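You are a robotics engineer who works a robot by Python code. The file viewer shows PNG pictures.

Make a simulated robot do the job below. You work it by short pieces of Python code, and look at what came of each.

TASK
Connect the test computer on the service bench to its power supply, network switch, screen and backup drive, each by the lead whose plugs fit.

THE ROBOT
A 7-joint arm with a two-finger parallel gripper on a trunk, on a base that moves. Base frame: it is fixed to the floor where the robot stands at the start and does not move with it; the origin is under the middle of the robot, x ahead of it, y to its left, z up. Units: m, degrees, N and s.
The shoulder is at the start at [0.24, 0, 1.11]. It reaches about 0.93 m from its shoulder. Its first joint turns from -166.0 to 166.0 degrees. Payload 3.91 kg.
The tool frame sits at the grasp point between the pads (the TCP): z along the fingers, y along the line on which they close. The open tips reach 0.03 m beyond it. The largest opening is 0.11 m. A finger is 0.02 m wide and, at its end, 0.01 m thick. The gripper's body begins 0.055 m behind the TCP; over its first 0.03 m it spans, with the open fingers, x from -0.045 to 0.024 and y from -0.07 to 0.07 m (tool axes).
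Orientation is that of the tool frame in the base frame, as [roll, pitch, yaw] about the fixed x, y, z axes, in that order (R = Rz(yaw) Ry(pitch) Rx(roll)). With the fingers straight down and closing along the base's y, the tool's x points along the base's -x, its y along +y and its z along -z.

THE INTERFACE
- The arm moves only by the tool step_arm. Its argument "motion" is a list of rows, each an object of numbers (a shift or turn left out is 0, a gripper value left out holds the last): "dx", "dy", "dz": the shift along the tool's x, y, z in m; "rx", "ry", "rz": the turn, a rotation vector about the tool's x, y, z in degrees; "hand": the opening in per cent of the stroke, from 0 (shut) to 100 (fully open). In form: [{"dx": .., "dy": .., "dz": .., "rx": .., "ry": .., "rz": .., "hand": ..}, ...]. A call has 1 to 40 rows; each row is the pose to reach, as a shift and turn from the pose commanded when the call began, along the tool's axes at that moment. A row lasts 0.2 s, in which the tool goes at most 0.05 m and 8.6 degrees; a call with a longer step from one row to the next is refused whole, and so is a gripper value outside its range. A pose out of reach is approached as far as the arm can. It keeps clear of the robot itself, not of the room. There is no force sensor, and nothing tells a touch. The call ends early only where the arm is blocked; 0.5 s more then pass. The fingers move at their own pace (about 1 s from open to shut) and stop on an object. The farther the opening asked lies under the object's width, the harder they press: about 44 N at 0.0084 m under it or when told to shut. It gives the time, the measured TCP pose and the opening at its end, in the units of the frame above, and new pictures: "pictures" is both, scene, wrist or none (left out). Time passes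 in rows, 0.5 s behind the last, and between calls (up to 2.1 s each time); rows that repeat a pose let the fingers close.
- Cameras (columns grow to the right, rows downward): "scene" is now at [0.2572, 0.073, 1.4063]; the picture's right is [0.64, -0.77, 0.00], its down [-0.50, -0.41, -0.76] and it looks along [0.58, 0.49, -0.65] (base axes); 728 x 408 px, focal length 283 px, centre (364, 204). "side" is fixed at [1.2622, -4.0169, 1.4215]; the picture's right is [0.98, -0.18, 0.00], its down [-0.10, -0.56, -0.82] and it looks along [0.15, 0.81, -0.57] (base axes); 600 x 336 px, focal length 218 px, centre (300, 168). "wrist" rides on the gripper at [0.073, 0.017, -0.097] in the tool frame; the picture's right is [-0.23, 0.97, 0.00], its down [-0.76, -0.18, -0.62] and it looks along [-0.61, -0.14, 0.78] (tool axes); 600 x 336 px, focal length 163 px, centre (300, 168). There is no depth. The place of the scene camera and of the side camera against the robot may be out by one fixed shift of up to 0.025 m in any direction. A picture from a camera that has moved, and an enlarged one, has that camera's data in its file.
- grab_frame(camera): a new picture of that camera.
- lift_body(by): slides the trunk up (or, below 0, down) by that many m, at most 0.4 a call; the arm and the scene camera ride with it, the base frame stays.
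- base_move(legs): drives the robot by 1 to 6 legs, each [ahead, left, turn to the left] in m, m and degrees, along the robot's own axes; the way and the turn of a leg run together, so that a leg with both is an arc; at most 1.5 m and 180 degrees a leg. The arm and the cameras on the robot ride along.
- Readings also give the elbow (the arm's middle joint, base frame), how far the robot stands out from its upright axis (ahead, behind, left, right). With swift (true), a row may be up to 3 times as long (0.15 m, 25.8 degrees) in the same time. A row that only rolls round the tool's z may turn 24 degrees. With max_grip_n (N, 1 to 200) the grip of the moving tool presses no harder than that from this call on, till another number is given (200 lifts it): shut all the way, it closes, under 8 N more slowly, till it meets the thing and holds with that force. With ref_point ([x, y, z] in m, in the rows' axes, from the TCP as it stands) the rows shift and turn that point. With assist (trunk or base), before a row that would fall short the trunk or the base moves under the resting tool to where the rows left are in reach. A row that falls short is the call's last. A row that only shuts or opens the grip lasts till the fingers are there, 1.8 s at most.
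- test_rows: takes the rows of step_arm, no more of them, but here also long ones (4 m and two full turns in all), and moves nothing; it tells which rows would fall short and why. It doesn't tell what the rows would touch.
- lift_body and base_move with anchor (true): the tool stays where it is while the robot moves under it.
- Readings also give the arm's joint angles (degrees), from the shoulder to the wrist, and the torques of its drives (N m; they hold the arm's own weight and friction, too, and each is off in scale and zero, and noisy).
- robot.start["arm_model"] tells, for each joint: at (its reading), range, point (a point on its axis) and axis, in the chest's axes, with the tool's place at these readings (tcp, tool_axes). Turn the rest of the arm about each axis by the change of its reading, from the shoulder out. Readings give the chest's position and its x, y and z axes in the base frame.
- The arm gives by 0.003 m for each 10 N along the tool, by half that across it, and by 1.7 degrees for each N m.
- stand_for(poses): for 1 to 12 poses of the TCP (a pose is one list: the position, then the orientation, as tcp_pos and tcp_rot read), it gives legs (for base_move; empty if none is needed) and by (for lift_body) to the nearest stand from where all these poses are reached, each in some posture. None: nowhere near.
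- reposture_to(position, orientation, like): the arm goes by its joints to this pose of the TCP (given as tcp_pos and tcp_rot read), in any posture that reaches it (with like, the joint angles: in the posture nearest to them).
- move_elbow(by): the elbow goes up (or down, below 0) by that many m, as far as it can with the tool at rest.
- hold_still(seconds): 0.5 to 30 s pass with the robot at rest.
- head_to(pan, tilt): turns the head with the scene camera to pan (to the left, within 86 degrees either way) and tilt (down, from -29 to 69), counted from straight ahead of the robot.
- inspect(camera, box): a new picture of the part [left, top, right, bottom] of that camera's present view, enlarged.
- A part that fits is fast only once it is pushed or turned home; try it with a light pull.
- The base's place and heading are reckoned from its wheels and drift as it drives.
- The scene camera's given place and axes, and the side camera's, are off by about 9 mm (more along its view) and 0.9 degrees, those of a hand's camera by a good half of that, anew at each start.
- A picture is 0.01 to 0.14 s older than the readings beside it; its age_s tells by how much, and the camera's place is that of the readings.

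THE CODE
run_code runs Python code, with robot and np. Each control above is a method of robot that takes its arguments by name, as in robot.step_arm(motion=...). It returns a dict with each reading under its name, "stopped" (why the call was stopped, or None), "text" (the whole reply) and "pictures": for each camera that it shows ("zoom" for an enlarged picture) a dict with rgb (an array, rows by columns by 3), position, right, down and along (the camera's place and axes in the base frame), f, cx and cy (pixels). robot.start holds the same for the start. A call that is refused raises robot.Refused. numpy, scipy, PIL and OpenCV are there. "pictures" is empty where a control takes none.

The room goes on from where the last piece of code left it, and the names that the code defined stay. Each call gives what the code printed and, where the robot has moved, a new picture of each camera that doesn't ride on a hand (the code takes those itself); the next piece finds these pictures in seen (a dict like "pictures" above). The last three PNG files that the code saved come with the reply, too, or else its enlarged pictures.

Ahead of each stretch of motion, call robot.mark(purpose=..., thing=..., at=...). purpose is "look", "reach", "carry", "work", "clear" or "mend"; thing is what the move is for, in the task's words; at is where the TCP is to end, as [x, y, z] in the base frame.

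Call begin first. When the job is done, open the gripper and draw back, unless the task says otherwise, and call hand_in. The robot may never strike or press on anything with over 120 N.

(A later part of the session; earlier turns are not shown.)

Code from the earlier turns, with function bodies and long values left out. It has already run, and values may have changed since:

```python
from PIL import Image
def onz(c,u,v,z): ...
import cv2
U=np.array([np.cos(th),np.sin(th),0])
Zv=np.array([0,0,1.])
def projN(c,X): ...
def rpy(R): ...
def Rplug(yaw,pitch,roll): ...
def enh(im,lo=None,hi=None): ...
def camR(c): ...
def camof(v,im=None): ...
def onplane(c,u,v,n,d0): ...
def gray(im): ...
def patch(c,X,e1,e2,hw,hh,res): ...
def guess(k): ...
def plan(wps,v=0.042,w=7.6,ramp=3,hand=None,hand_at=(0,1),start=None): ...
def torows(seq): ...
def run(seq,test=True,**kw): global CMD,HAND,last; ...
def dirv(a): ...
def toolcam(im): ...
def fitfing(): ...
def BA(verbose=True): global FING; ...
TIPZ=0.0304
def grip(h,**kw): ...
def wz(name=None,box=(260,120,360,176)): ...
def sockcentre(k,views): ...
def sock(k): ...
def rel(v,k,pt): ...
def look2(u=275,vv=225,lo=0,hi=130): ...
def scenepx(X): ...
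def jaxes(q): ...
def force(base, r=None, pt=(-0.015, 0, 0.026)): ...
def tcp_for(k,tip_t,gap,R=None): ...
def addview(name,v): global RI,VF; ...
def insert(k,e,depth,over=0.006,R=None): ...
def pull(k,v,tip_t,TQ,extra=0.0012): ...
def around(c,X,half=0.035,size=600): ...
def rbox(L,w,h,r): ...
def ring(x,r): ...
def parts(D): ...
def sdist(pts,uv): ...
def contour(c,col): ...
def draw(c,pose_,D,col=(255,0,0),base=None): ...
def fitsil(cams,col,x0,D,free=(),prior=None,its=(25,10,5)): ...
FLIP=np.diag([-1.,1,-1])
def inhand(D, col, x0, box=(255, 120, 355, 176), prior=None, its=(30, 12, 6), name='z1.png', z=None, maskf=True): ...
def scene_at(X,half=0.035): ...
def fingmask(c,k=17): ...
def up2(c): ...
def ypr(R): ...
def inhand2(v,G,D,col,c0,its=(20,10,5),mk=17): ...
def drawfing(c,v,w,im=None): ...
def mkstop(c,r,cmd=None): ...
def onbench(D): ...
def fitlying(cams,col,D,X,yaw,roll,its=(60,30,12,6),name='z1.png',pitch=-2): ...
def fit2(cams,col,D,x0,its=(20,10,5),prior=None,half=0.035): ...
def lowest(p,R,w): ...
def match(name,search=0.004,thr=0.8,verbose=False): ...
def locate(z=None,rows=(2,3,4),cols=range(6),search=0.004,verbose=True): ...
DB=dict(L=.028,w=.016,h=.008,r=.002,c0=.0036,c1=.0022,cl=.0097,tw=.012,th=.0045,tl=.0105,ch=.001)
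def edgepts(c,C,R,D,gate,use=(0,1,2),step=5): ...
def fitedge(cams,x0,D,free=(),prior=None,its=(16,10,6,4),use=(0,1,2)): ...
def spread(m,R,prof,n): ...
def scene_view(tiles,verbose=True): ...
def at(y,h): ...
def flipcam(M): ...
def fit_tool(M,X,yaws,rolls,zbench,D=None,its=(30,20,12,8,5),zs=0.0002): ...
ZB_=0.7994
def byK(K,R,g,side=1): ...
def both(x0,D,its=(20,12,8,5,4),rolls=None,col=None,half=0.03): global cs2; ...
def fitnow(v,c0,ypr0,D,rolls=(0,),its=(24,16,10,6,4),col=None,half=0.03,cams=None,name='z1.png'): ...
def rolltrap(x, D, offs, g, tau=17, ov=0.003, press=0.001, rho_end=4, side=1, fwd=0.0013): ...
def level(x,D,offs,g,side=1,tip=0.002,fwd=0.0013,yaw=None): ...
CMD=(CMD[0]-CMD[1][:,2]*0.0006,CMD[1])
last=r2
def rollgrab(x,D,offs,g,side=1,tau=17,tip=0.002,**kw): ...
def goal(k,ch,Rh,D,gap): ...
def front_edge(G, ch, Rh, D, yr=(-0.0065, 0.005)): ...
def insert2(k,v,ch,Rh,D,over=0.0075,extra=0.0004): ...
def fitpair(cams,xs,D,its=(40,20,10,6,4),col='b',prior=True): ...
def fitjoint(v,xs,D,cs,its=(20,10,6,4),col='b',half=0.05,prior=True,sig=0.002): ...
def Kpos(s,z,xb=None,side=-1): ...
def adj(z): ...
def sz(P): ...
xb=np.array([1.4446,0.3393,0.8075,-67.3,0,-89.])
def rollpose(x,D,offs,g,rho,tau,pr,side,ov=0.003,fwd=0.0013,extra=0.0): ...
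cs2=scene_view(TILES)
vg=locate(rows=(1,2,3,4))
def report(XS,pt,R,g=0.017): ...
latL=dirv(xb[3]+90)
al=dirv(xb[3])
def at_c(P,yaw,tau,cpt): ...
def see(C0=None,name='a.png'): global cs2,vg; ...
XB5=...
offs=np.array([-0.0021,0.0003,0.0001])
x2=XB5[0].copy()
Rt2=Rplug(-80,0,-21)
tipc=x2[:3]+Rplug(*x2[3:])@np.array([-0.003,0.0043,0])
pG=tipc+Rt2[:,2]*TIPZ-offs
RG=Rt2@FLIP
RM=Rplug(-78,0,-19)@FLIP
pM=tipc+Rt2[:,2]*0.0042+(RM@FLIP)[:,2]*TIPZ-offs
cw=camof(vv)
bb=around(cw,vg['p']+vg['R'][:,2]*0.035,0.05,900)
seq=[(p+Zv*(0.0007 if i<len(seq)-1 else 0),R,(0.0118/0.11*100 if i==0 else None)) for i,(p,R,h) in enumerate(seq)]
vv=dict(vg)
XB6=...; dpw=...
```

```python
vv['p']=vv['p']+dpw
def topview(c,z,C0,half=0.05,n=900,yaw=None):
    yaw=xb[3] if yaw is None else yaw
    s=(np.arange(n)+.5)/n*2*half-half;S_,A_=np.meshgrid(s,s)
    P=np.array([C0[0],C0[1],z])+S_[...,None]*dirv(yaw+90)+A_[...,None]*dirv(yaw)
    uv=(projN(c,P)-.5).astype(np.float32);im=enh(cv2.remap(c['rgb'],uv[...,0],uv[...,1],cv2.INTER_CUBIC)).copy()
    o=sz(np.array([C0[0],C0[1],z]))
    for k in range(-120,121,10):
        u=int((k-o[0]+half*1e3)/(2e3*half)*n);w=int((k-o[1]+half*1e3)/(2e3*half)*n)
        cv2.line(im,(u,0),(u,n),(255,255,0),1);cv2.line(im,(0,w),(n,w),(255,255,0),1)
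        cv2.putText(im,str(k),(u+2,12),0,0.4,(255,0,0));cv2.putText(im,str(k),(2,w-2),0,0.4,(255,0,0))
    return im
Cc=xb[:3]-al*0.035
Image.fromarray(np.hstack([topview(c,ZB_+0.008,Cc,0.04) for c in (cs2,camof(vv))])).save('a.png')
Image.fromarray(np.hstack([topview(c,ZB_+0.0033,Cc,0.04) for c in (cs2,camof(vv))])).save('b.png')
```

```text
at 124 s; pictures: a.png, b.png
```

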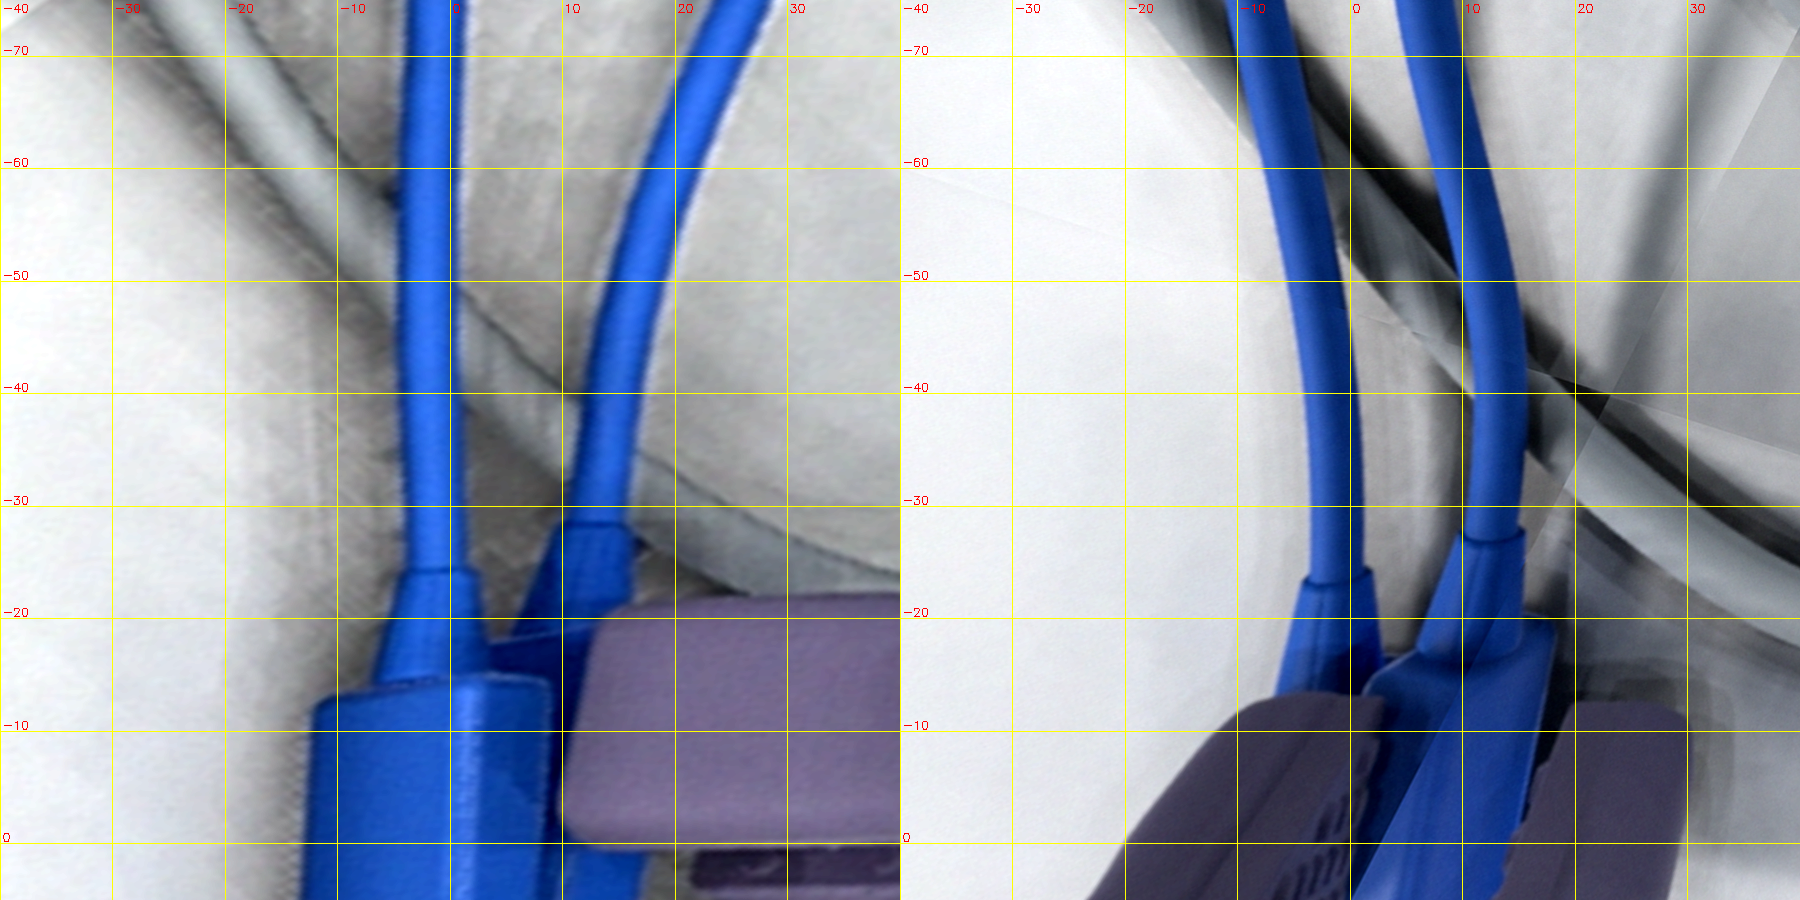

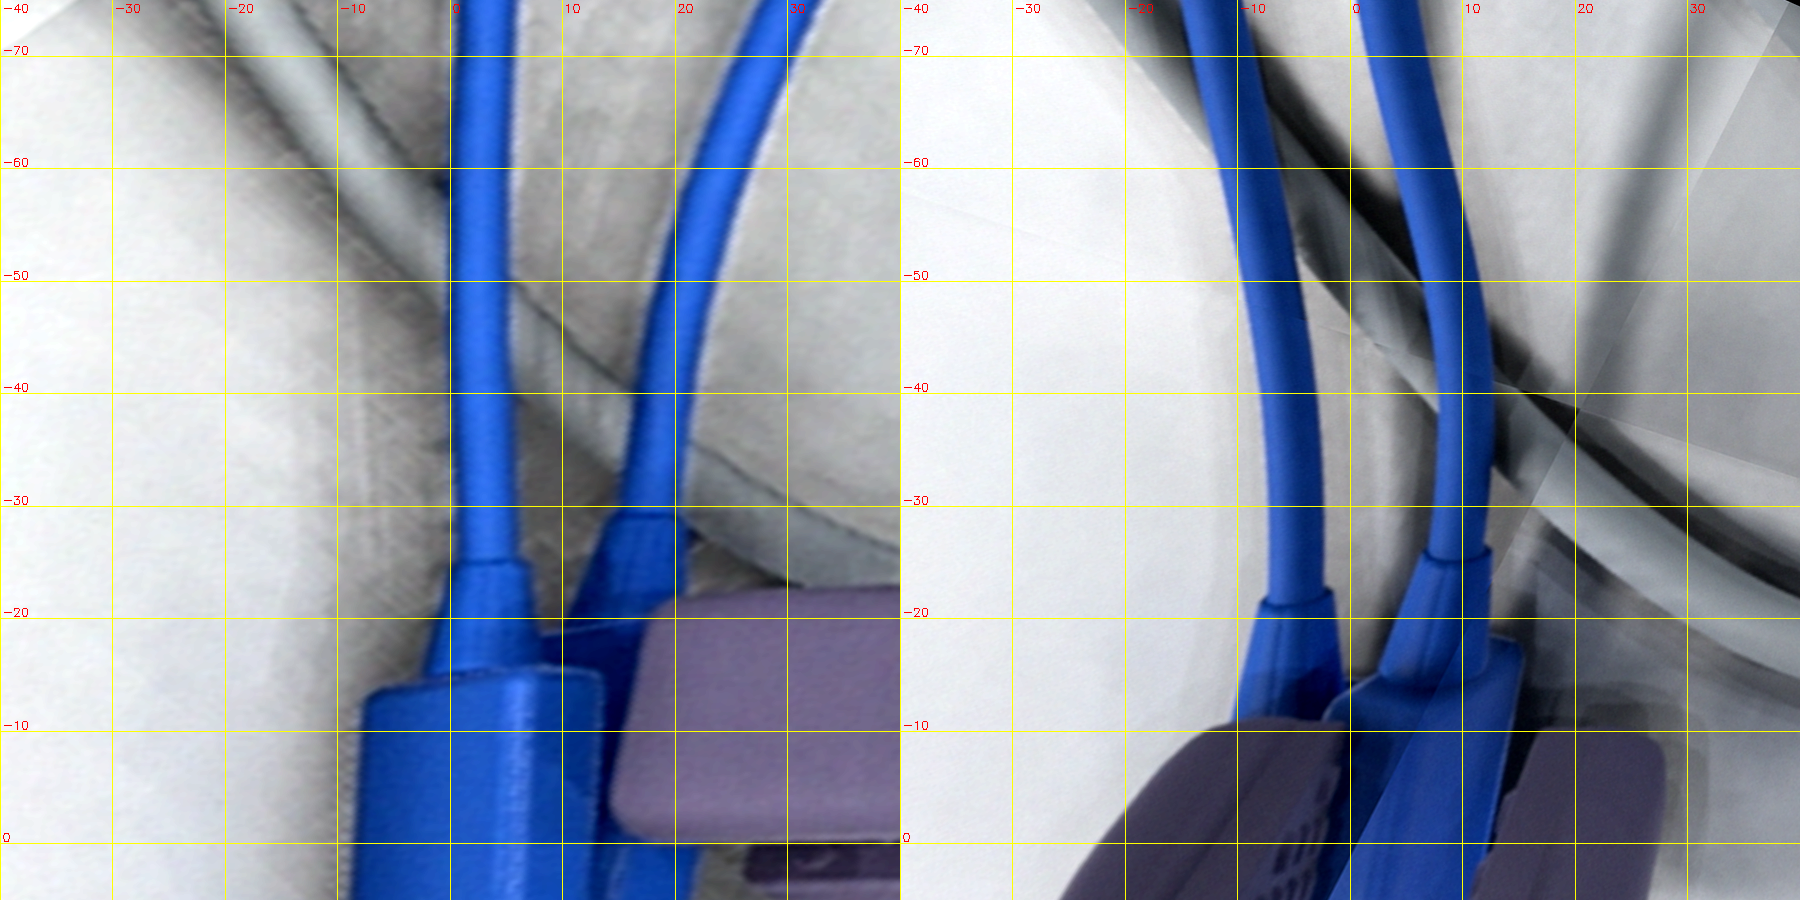

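```python
def W(s,a,z): 
    P=xb[:3]+latL*s*1e-3+al*a*1e-3;P[2]=ZB_+z*1e-3;return P
def tipw(T,yaw,tau,pitch=0):
    R=Rplug(yaw,pitch,tau)@FLIP;return (T-R[:,2]*TIPZ-offs,R)
offs=np.array([-0.0016,-0.0002,0.0002])
T0=CMD[0]+offs+CMD[1][:,2]*TIPZ;print(sz(T0))
Rc_=Rplug(-67.5,0,22);Tg=W(-1.2,-33,8.2)-Rc_[:,2]*0.0022
wps=[tipw(T0+Zv*0.005,-80,-20),tipw(T0+Zv*0.013-al*0.003,-77,-11),tipw(W(3,-22,25),-71,8),tipw(Tg+Rc_[:,2]*0.013,-67.5,22)]
seq=plan(wps,v=0.012,w=7,ramp=2)
seq=[(p,R,(0.0078/0.11*100 if i==4 else None)) for i,(p,R,h) in enumerate(seq)]
for p,R,h in seq: print(sz(p+offs+R[:,2]*TIPZ),round(float(lowest(p+offs,R,0.012)-ZB_)*1e3,1),np.round(ypr(R@FLIP)))
print(robot.test_rows(motion=torows(seq))['text'])
```

```text
[13.6 -5.6 12.9]
[13.7 -5.6 18.2] 12.8 [-80.   0. -20.]
[13.9 -7.5 25.2] 21.5 [-78.   0. -13.]
[ 12.4 -10.9  25.5] 23.5 [-76.   0.  -7.]
[  8.7 -15.4  25.1] 24.9 [-74.   0.  -1.]
[  4.4 -20.3  25. ] 23.4 [-72.   0.   6.]
[  0.6 -25.3  24.1] 20.7 [-70.   0.  12.]
[ -3.2 -30.4  20.4] 15.3 [-68.   0.  19.]
[ -5.2 -33.   18.2] 12.2 [-68.   0.  22.]
every row is in reach
at 124 s; pictures: scene, side
```

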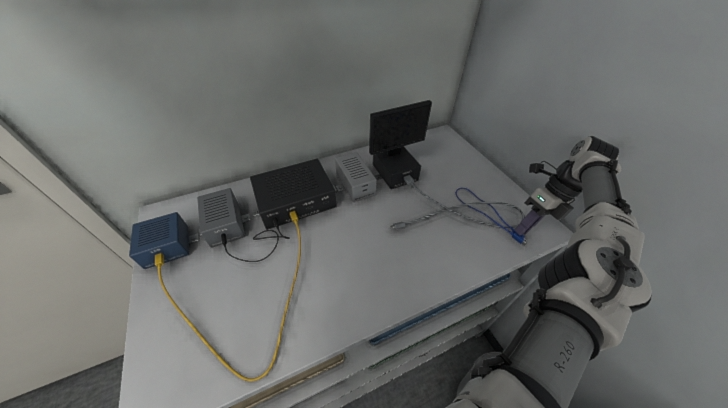

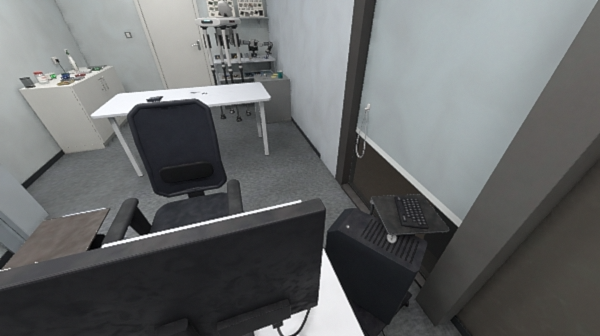

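```python
robot.mark(purpose='mend',thing='USB lead plug',at=[float(v) for v in wps[-1][0]])
run(seq);see()
vv=dict(vg);vv['p']=vg['p']+np.array([-0.0016,-0.0002,0.0002])
XB7,dpw=fitjoint(vv,[XB6[0],np.array([1.4415,0.3383,0.8076,-72.5,0.2,90.7])],DB,cs2,its=(24,14,10,6,4),sig=0.0005);print(XB7);print('offs',vv['p']+dpw-CMD[0],'read',vg['p']-CMD[0])
vv['p']=vv['p']+dpw
Image.fromarray(np.hstack([topview(c,ZB_+0.008,Cc,0.04) for c in (cs2,camof(vv))])).save('b.png')
```

```text
t 126.4 tcp [1.4174 0.3639 0.8459] err mm [-0.7  0.3  0.3] deg [ 0.09  0.04 -0.  ] grip 0.0081 q [68.6, 81.9, -94.9, 94.8, 61.1, -76.9, 158.2] elbow [1.3008, -0.0233, 1.0685] tq [-0.09, 18.12, 10.09, 1.27, -0.2, 0.18, -0.04] chest [0.8903, -0.0951, 1.12]
few features []
rms 1.0684400884311172 dp mm [ 0.0378  0.5805 -0.0165]
[[  1.4494   0.3463   0.8078 -79.9323  -0.5287  82.3847]
 [  1.442    0.3385   0.8076 -70.5875   0.3091  89.9175]]
offs [-0.0025  0.0004  0.0001] read [-0.001   0.0001 -0.0001]
at 126 s; pictures: scene, side, a.png, z1.png, b.png
```

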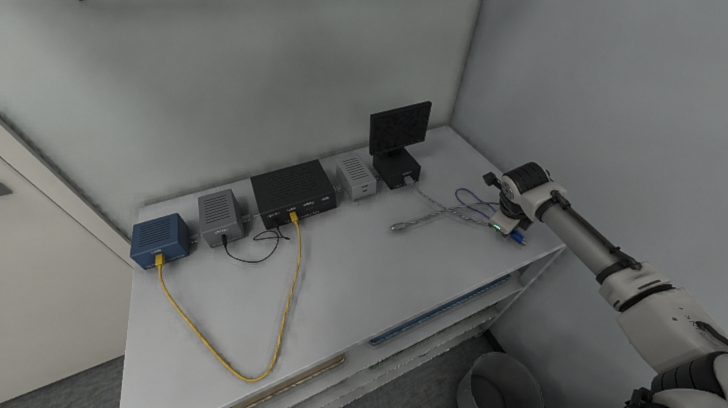

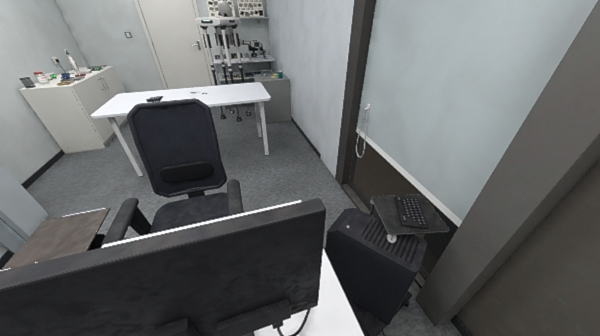

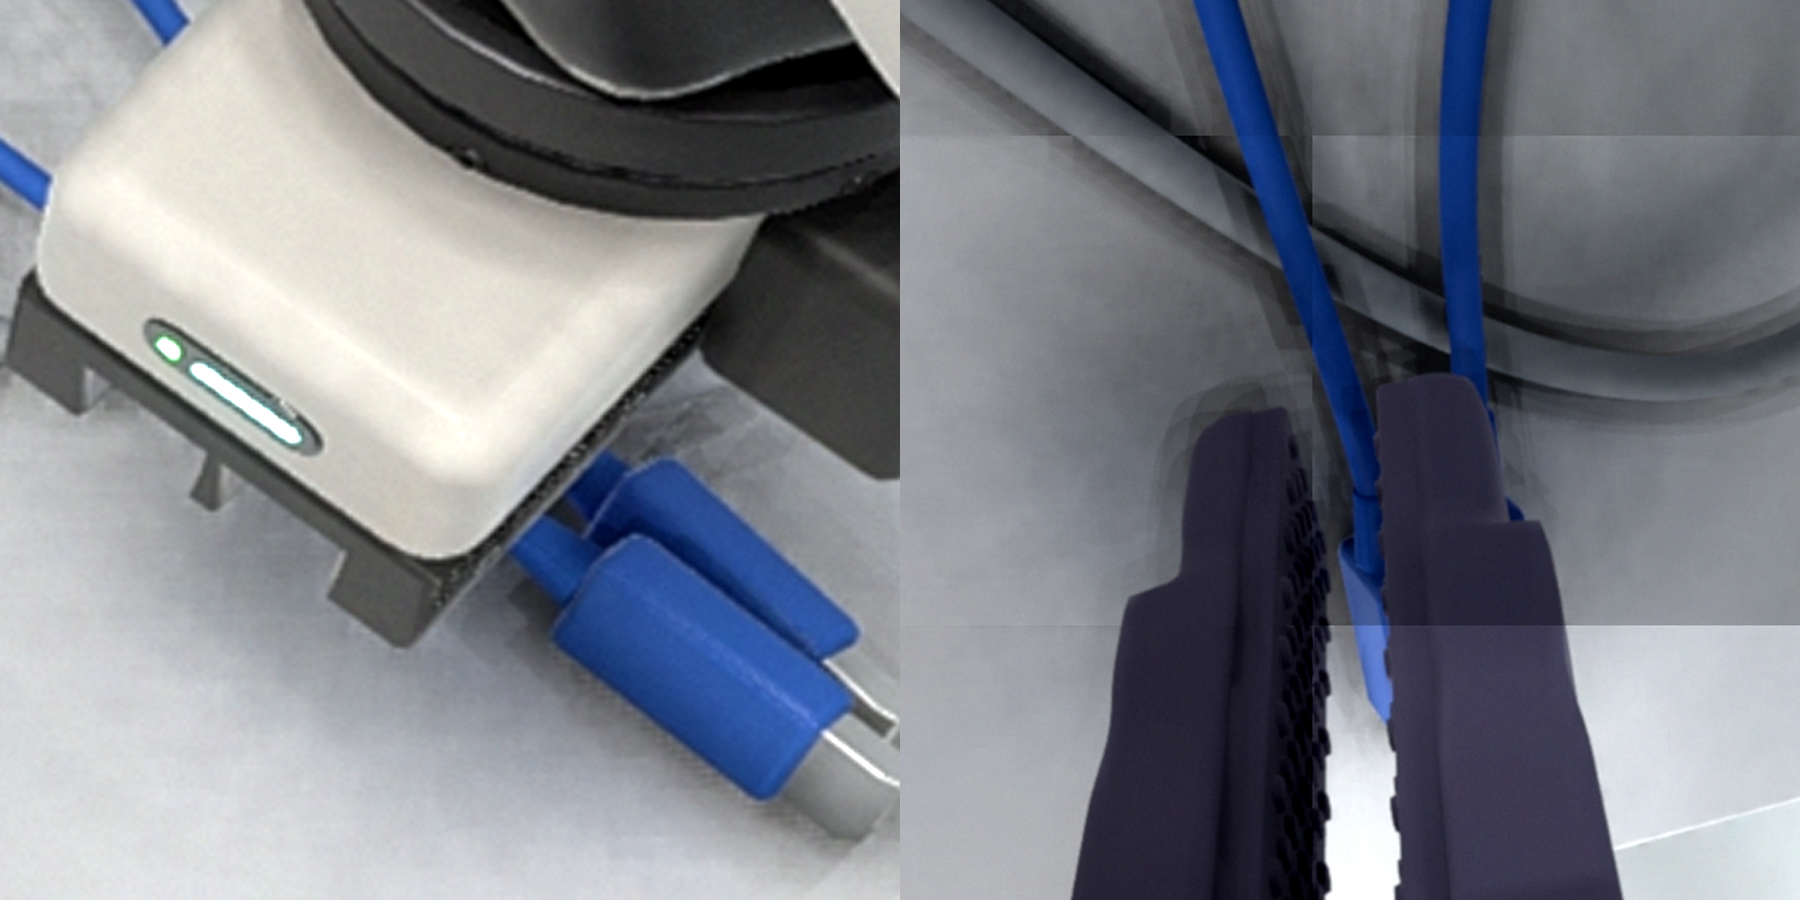

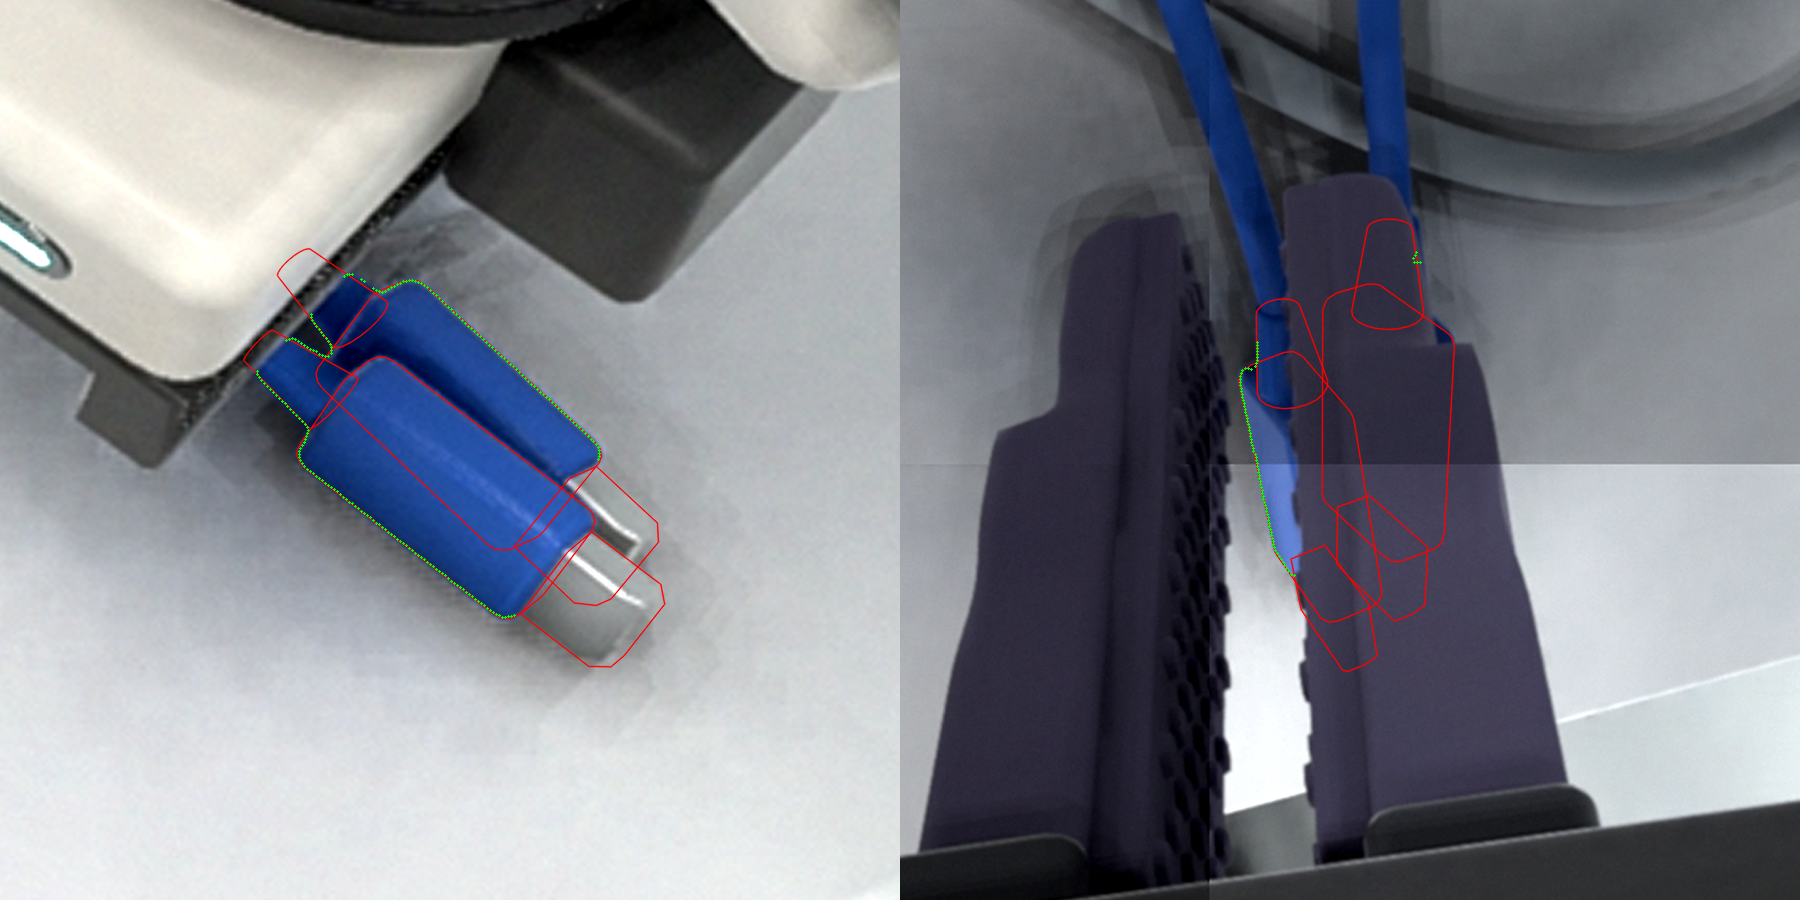

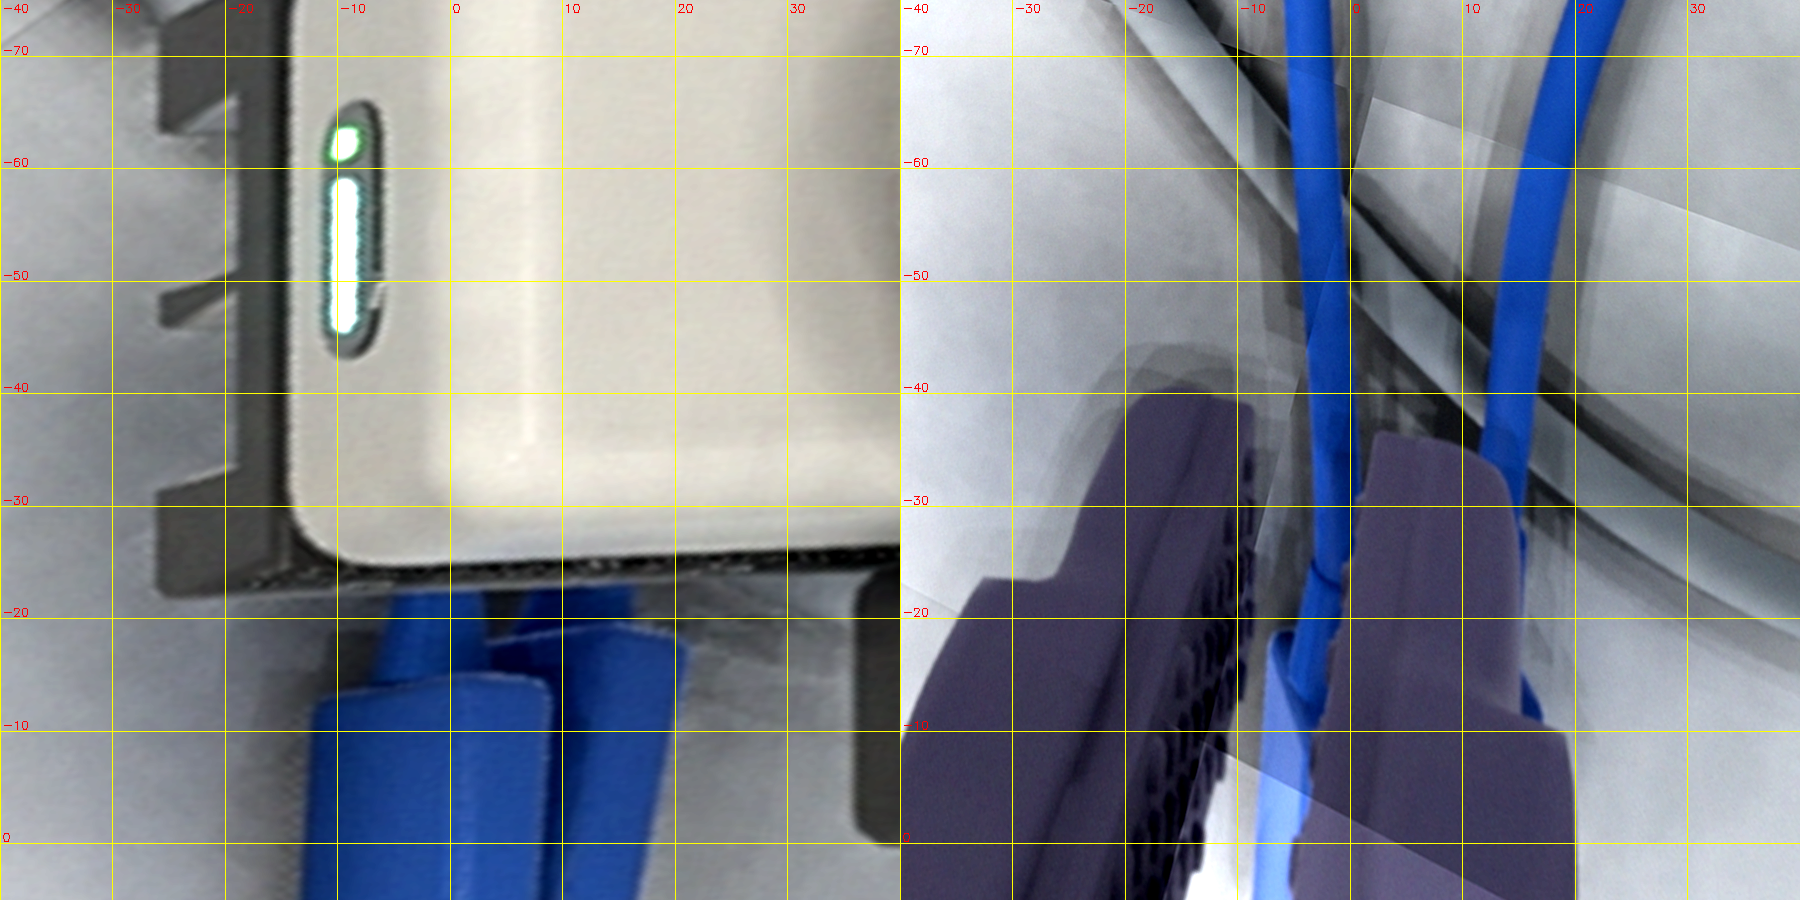

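```python
offs=np.array([-0.0024,0.0003,0.0002])
Tg=W(-1.3,-33,8.2)-Rc_[:,2]*0.0022
seq=plan([tipw(Tg+Rc_[:,2]*0.006,-67.5,22),tipw(Tg,-67.5,22)],v=0.004,ramp=1)
seq[-1]=(seq[-1][0],seq[-1][1],0.)
seq+=[(seq[-1][0]+Zv*0.0001*k,seq[-1][1],0.) for k in (1,2)]
robot.mark(purpose='mend',thing='USB lead plug',at=[float(v) for v in seq[-1][0]])
run(seq)
if 0.0015<last['grip_width']<0.0065:
    wps=[tipw(Tg+Zv*0.003-U*0.004,-67.5,22),tipw(Tg+Zv*0.005-U*0.03,-66,20),tipw(Tg+Zv*0.0005-U*0.058,-65,18)]
    robot.mark(purpose='mend',thing='USB lead plug',at=[float(v) for v in wps[-1][0]])
    run(plan(wps,v=0.012,w=4,ramp=2))
see(CMD[0]+CMD[1][:,2]*0.03+al*0.02)
```

```text
t 127.8 tcp [1.4232 0.3663 0.8341] err mm [-0.1  1.4  0.4] deg [0.02 0.22 0.  ] grip 0.0018 q [68.0, 80.8, -95.4, 92.9, 60.4, -76.0, 157.2] elbow [1.2951, -0.0185, 1.0602] tq [0.69, 18.27, 9.56, 1.1, -0.22, 0.19, -0.02] chest [0.8901, -0.0951, 1.1199]
t 129.4 tcp [1.3684 0.3575 0.8358] err mm [ 0.6 -0.1  1. ] deg [ 0.22 -0.23 -0.3 ] grip 0.0018 q [69.6, 81.4, -95.6, 101.6, 63.3, -80.0, 160.6] elbow [1.2954, -0.0309, 1.0609] tq [0.08, 17.22, 9.74, 1.23, -0.23, 0.12, -0.01] chest [0.8899, -0.0966, 1.1161]
few features []
at 129 s; pictures: scene, side, a.png
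```

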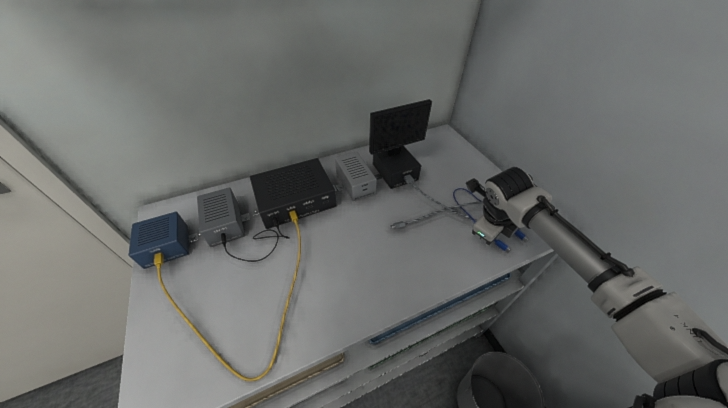

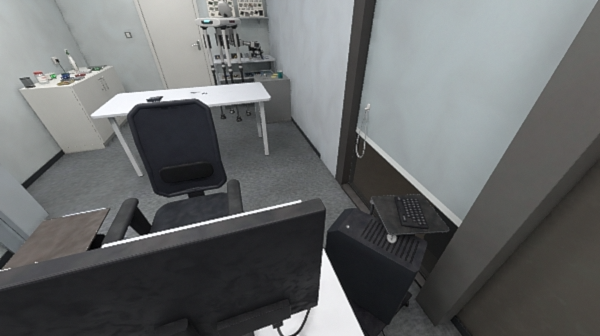

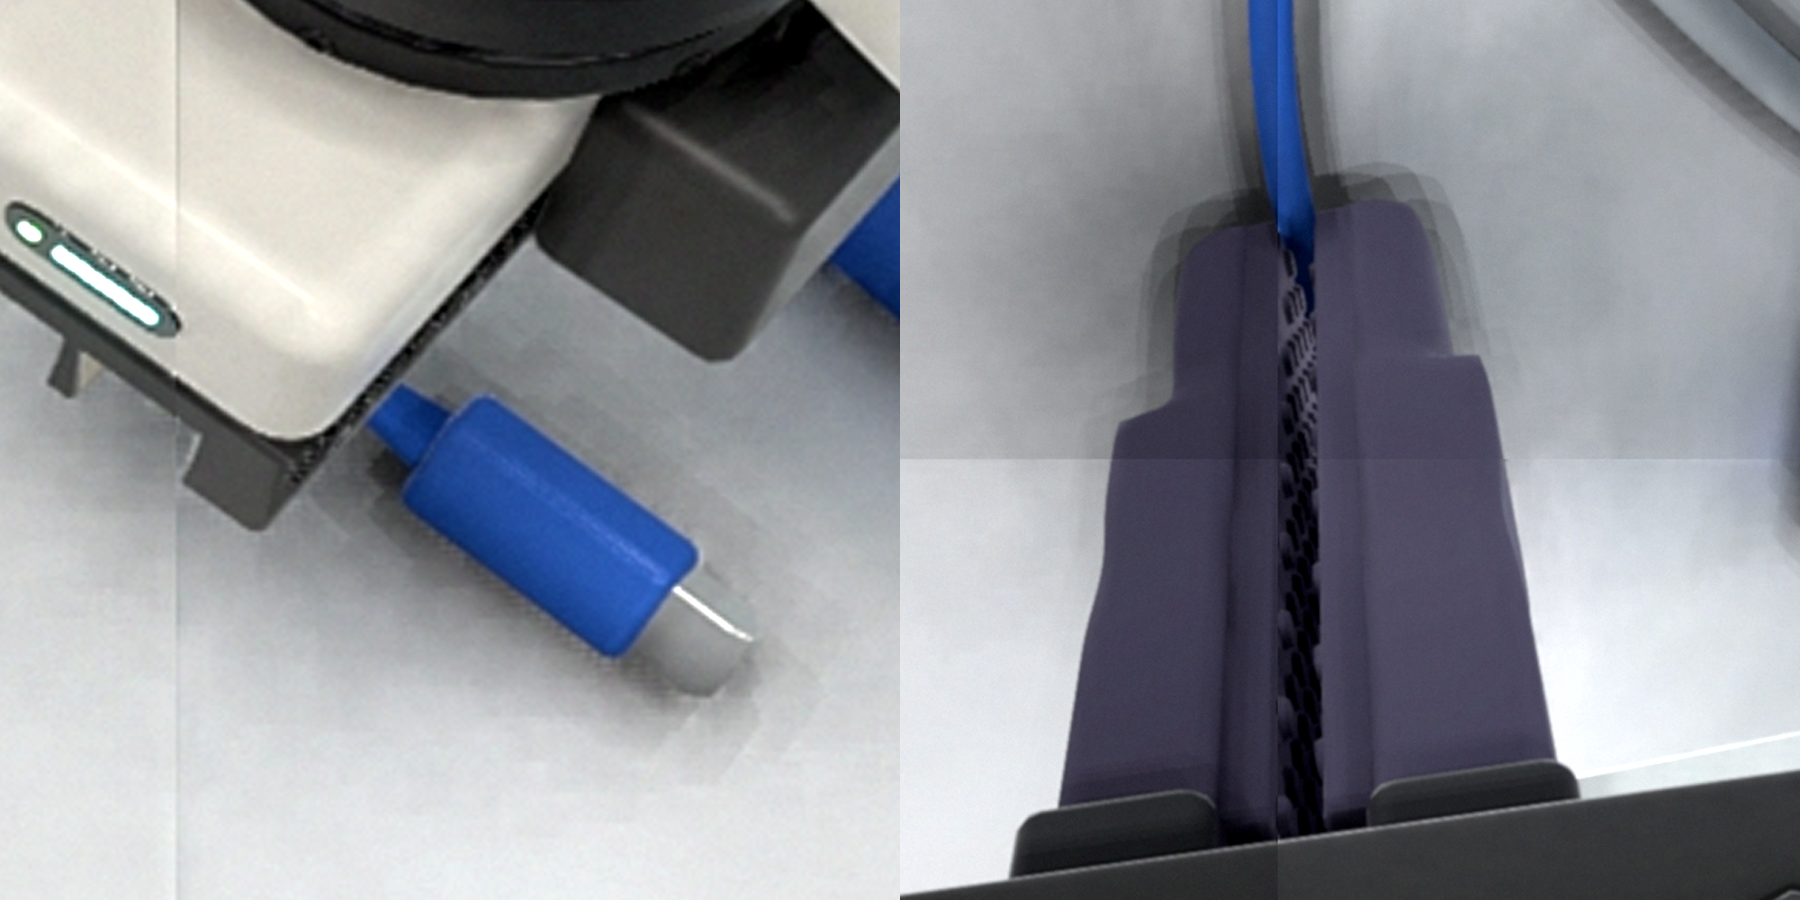

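```python
cc=around(cs2,CMD[0]+CMD[1][:,2]*0.03+al*0.03,0.035,700)
x0=np.r_[XB7[1][:3]-U*0.058,-68,0,88]
xs_,_,rms=fitsil([cc],'b',x0,DB,prior=lambda x:np.array([(x[2]+(parts(DB)[0]@Rplug(*x[3:6]).T)[:,2].min()-ZB_-0.0002)/0.0001]),its=(40,20,10,5));print(xs_,rms)
x1=xs_.copy();x1[4]=0;x1[5]=90;g=0.017
T0=CMD[0]+offs+CMD[1][:,2]*TIPZ
pH,RH,_=rollpose(x1,DB,offs,g,90,15,-0.007,1)
TH=pH+offs+RH[:,2]*TIPZ
wps=[tipw(T0+Zv*0.009,-65.5,18),tipw((T0*0.7+TH*0.3)*[1,1,0]+[0,0,ZB_+0.0205],-66,17),(pH,RH)]
seq=[(CMD[0]+Zv*0.0005,CMD[1],0.0171/0.11*100),(CMD[0]+Zv*0.001,CMD[1],None)]+plan(wps,v=0.011,w=4,ramp=2)
for p,R,h in seq: print(np.round((p+offs+R[:,2]*TIPZ-x1[:3])@np.stack([dirv(x1[3]+90),dirv(x1[3]),Zv]).T*1e3+[0,0,8],1))
robot.mark(purpose='reach',thing='USB lead plug',at=[float(v) for v in pH])
run(seq);see(x1[:3])
```

```text
[  1.3872   0.3306   0.8079 -66.8588   0.7254  85.8587] 0.8900071670511224
[  0.1 -34.    6.7]
[  0.1 -34.    7.2]
[  0.1 -34.1  10.8]
[ -1.4 -30.9  18.3]
[ -5.2 -22.6  20. ]
[ -9.2 -14.1  19.9]
[-13.1  -5.6  19.7]
[-15.1  -1.3  19.6]
t 131.8 tcp [1.3694 0.3221 0.8477] err mm [ 1.4 -0.3 -0.9] deg [ 0.26 -0.1   0.26] grip 0.0169 q [74.5, 81.8, -94.3, 104.9, 66.9, -82.2, 159.3] elbow [1.2906, -0.0625, 1.064] tq [0.0, 16.65, 9.64, 1.37, -0.24, 0.22, -0.01] chest [0.8898, -0.0958, 1.1183]
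few features []
at 132 s; pictures: scene, side, a.png
```

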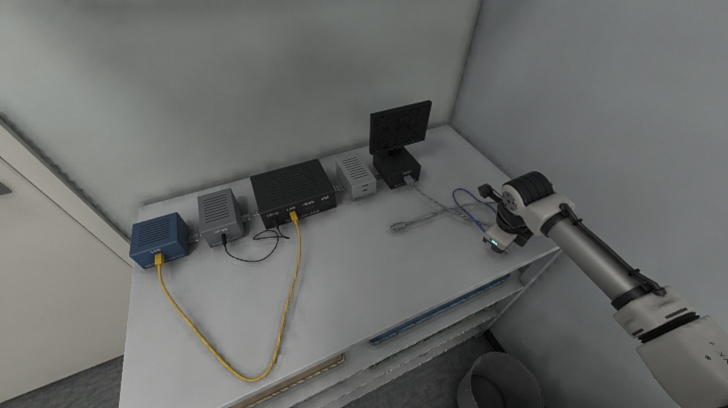

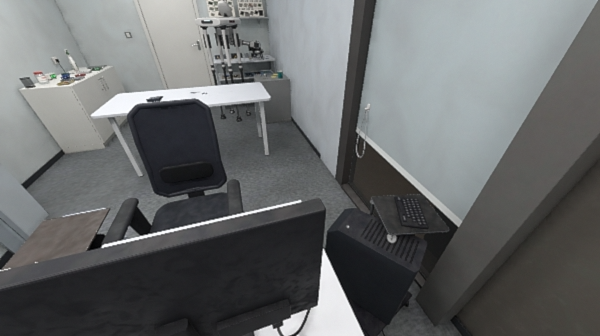

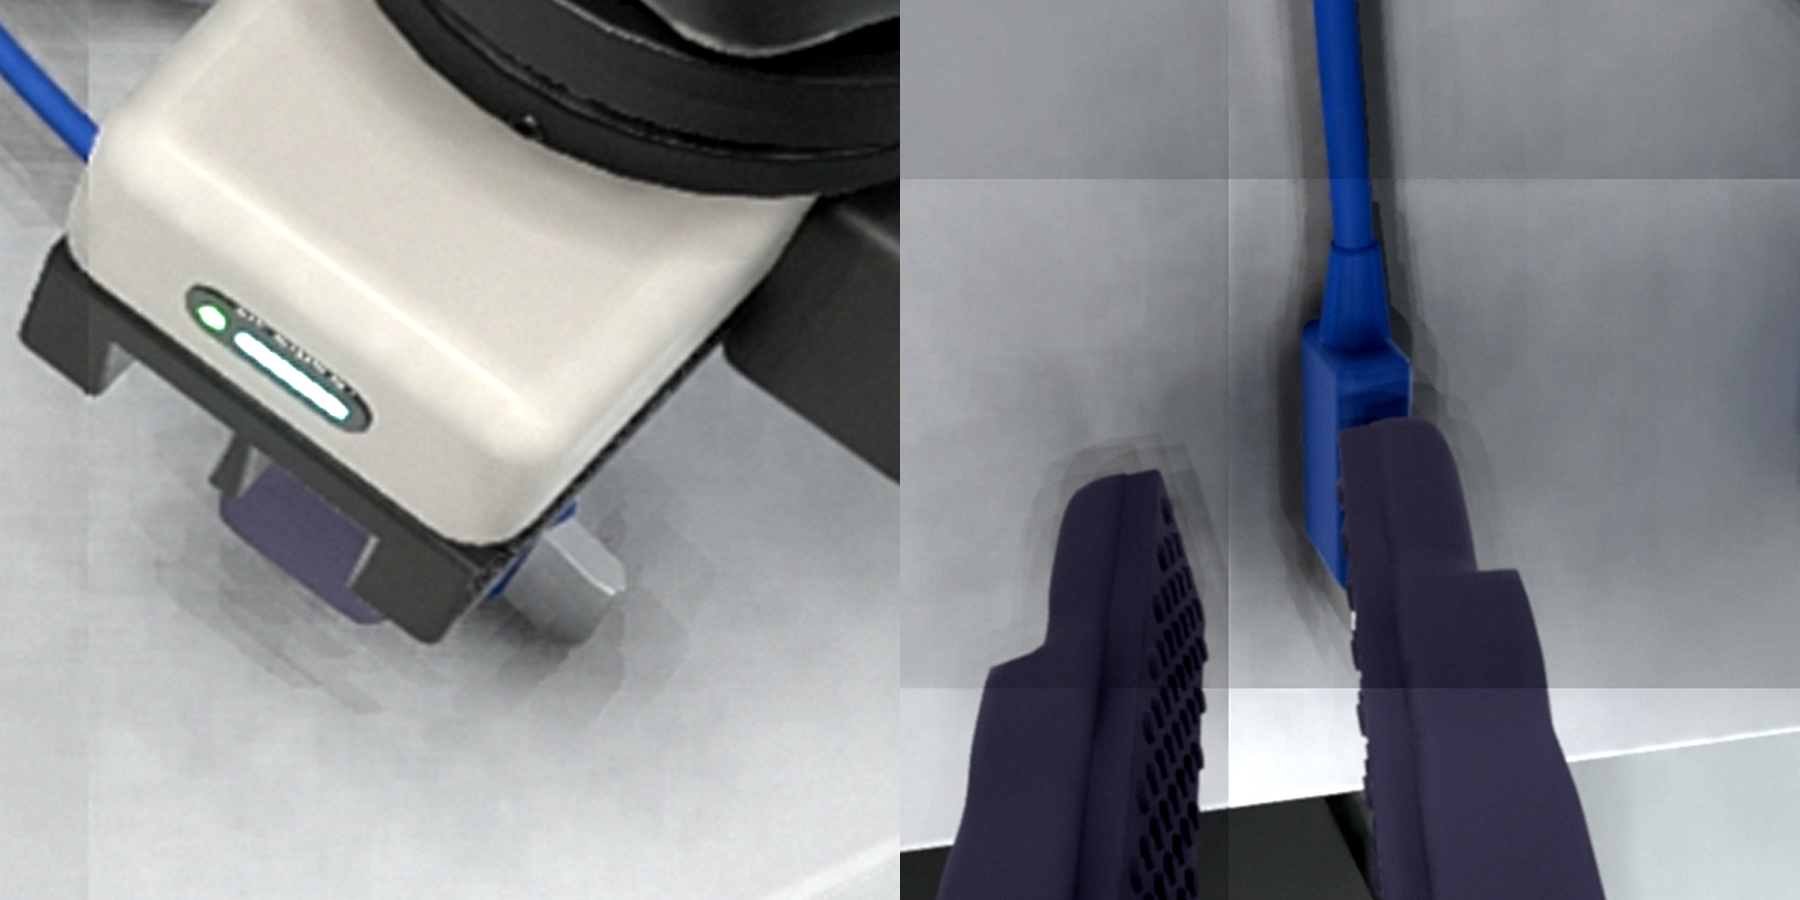

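```python
vv=dict(vg);vv['p']=vg['p']+np.array([-0.0018,0.0002,0.0002]);print(vg['p']-CMD[0],vg['raw']-CMD[0])
cw=fingmask(around(camof(vv),x1[:3],0.035,800),15)
pr=lambda x:np.repeat([(x[2]+(parts(DB)[0]@Rplug(*x[3:6]).T)[:,2].min()-ZB_-0.0001)/0.0001,x[4]/0.5,(x[5]-90)/2],10)
xs_,(C_,R_,_),rms=fitsil([cw],'b',np.r_[x1[:3],-73,0,90],DB,prior=pr,its=(40,20,10,5));print(xs_,rms)
Image.fromarray(np.hstack([draw(c,(C_,R_),DB) for c in (around(cs2,x1[:3],0.035,800),cw)])).save('z1.png')
offs=vv['p']-CMD[0];print(offs)
```

```text
[ 0.0001  0.0004 -0.0003] [[ 0.0014 -0.0003 -0.0009]
 [-0.0011  0.0014 -0.0002]
 [ 0.      0.      0.    ]]
[  1.3863   0.3301   0.8076 -77.9149  -0.3854  88.7346] 1.0026186450680599
[-0.0017  0.0006 -0.0001]
at 132 s; pictures: z1.png
```

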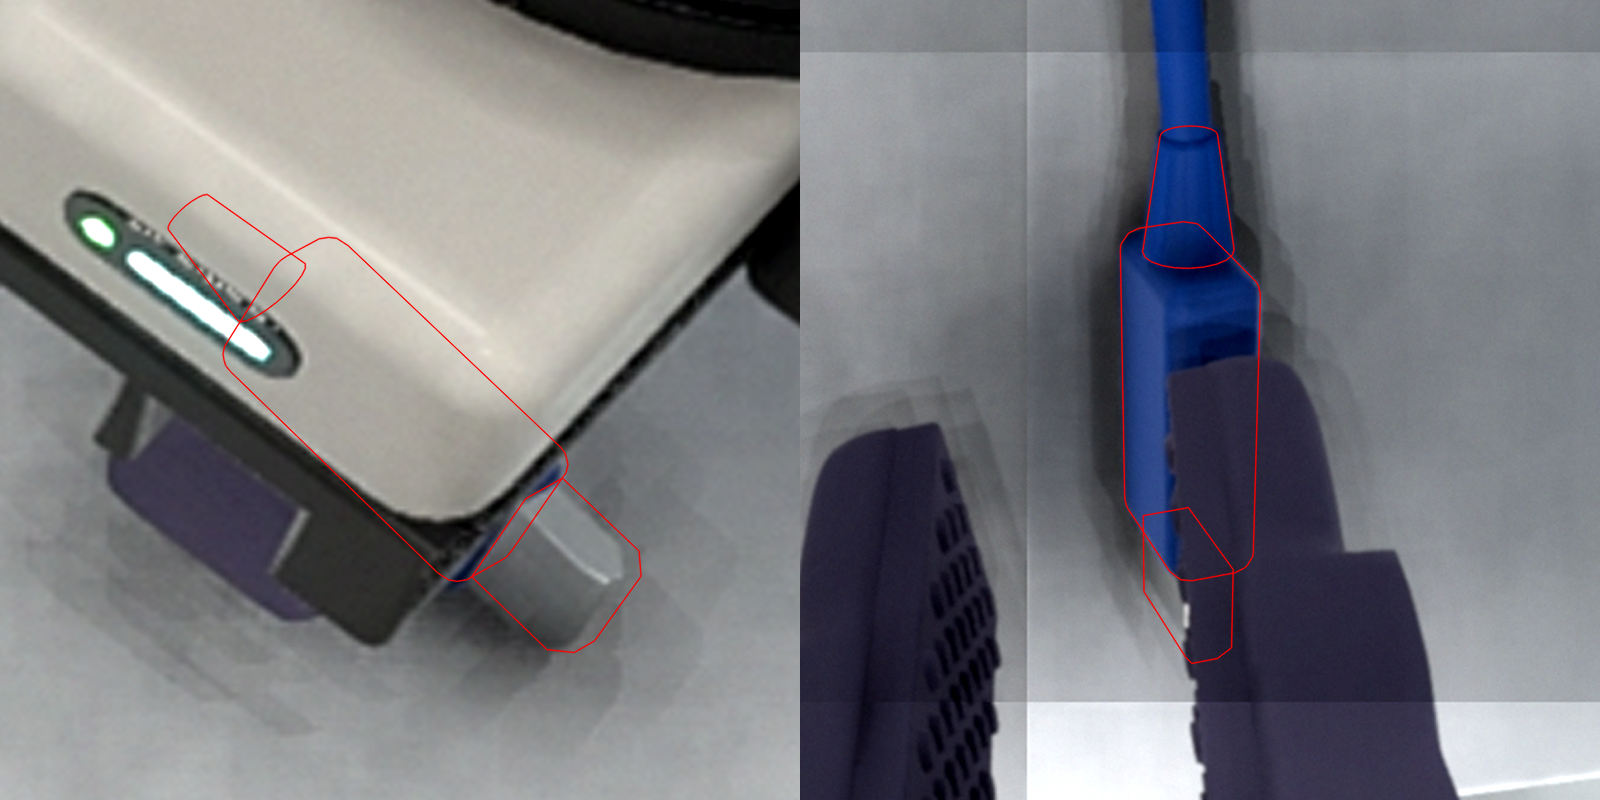

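```python
x1=xs_.copy();x1[4]=0;x1[5]=89.5;offs=np.array([-0.0017,0.0006,0.0003]);g=0.017
full=rollgrab(x1,DB,offs,g,side=1,tau=15,tip=0.0012,press=0.0012)
n1=len(rolltrap(x1,DB,offs,g,tau=15))+1
pre=plan([full[0][:2]],v=0.004,w=6,ramp=1)
seq=pre+full[1:n1]
print(len(seq),robot.test_rows(motion=torows(seq))['text'])
robot.mark(purpose='reach',thing='USB lead plug',at=[float(v) for v in seq[-1][0]])
run(seq);see()
```

```text
lowest 0.8004
16 every row is in reach
t 135.4 tcp [1.3916 0.3336 0.8416] err mm [-2.1  1.5  6. ] deg [ 0.34 -0.13  0.11] grip 0.0167 q [70.9, 81.5, -94.2, 98.1, 66.2, -83.4, 167.5] elbow [1.2944, -0.0387, 1.0639] tq [1.97, 14.47, 5.36, -0.85, -0.54, -0.18, 0.05] chest [0.8896, -0.0962, 1.119]
few features []
at 137 s; pictures: scene, side, a.png
```

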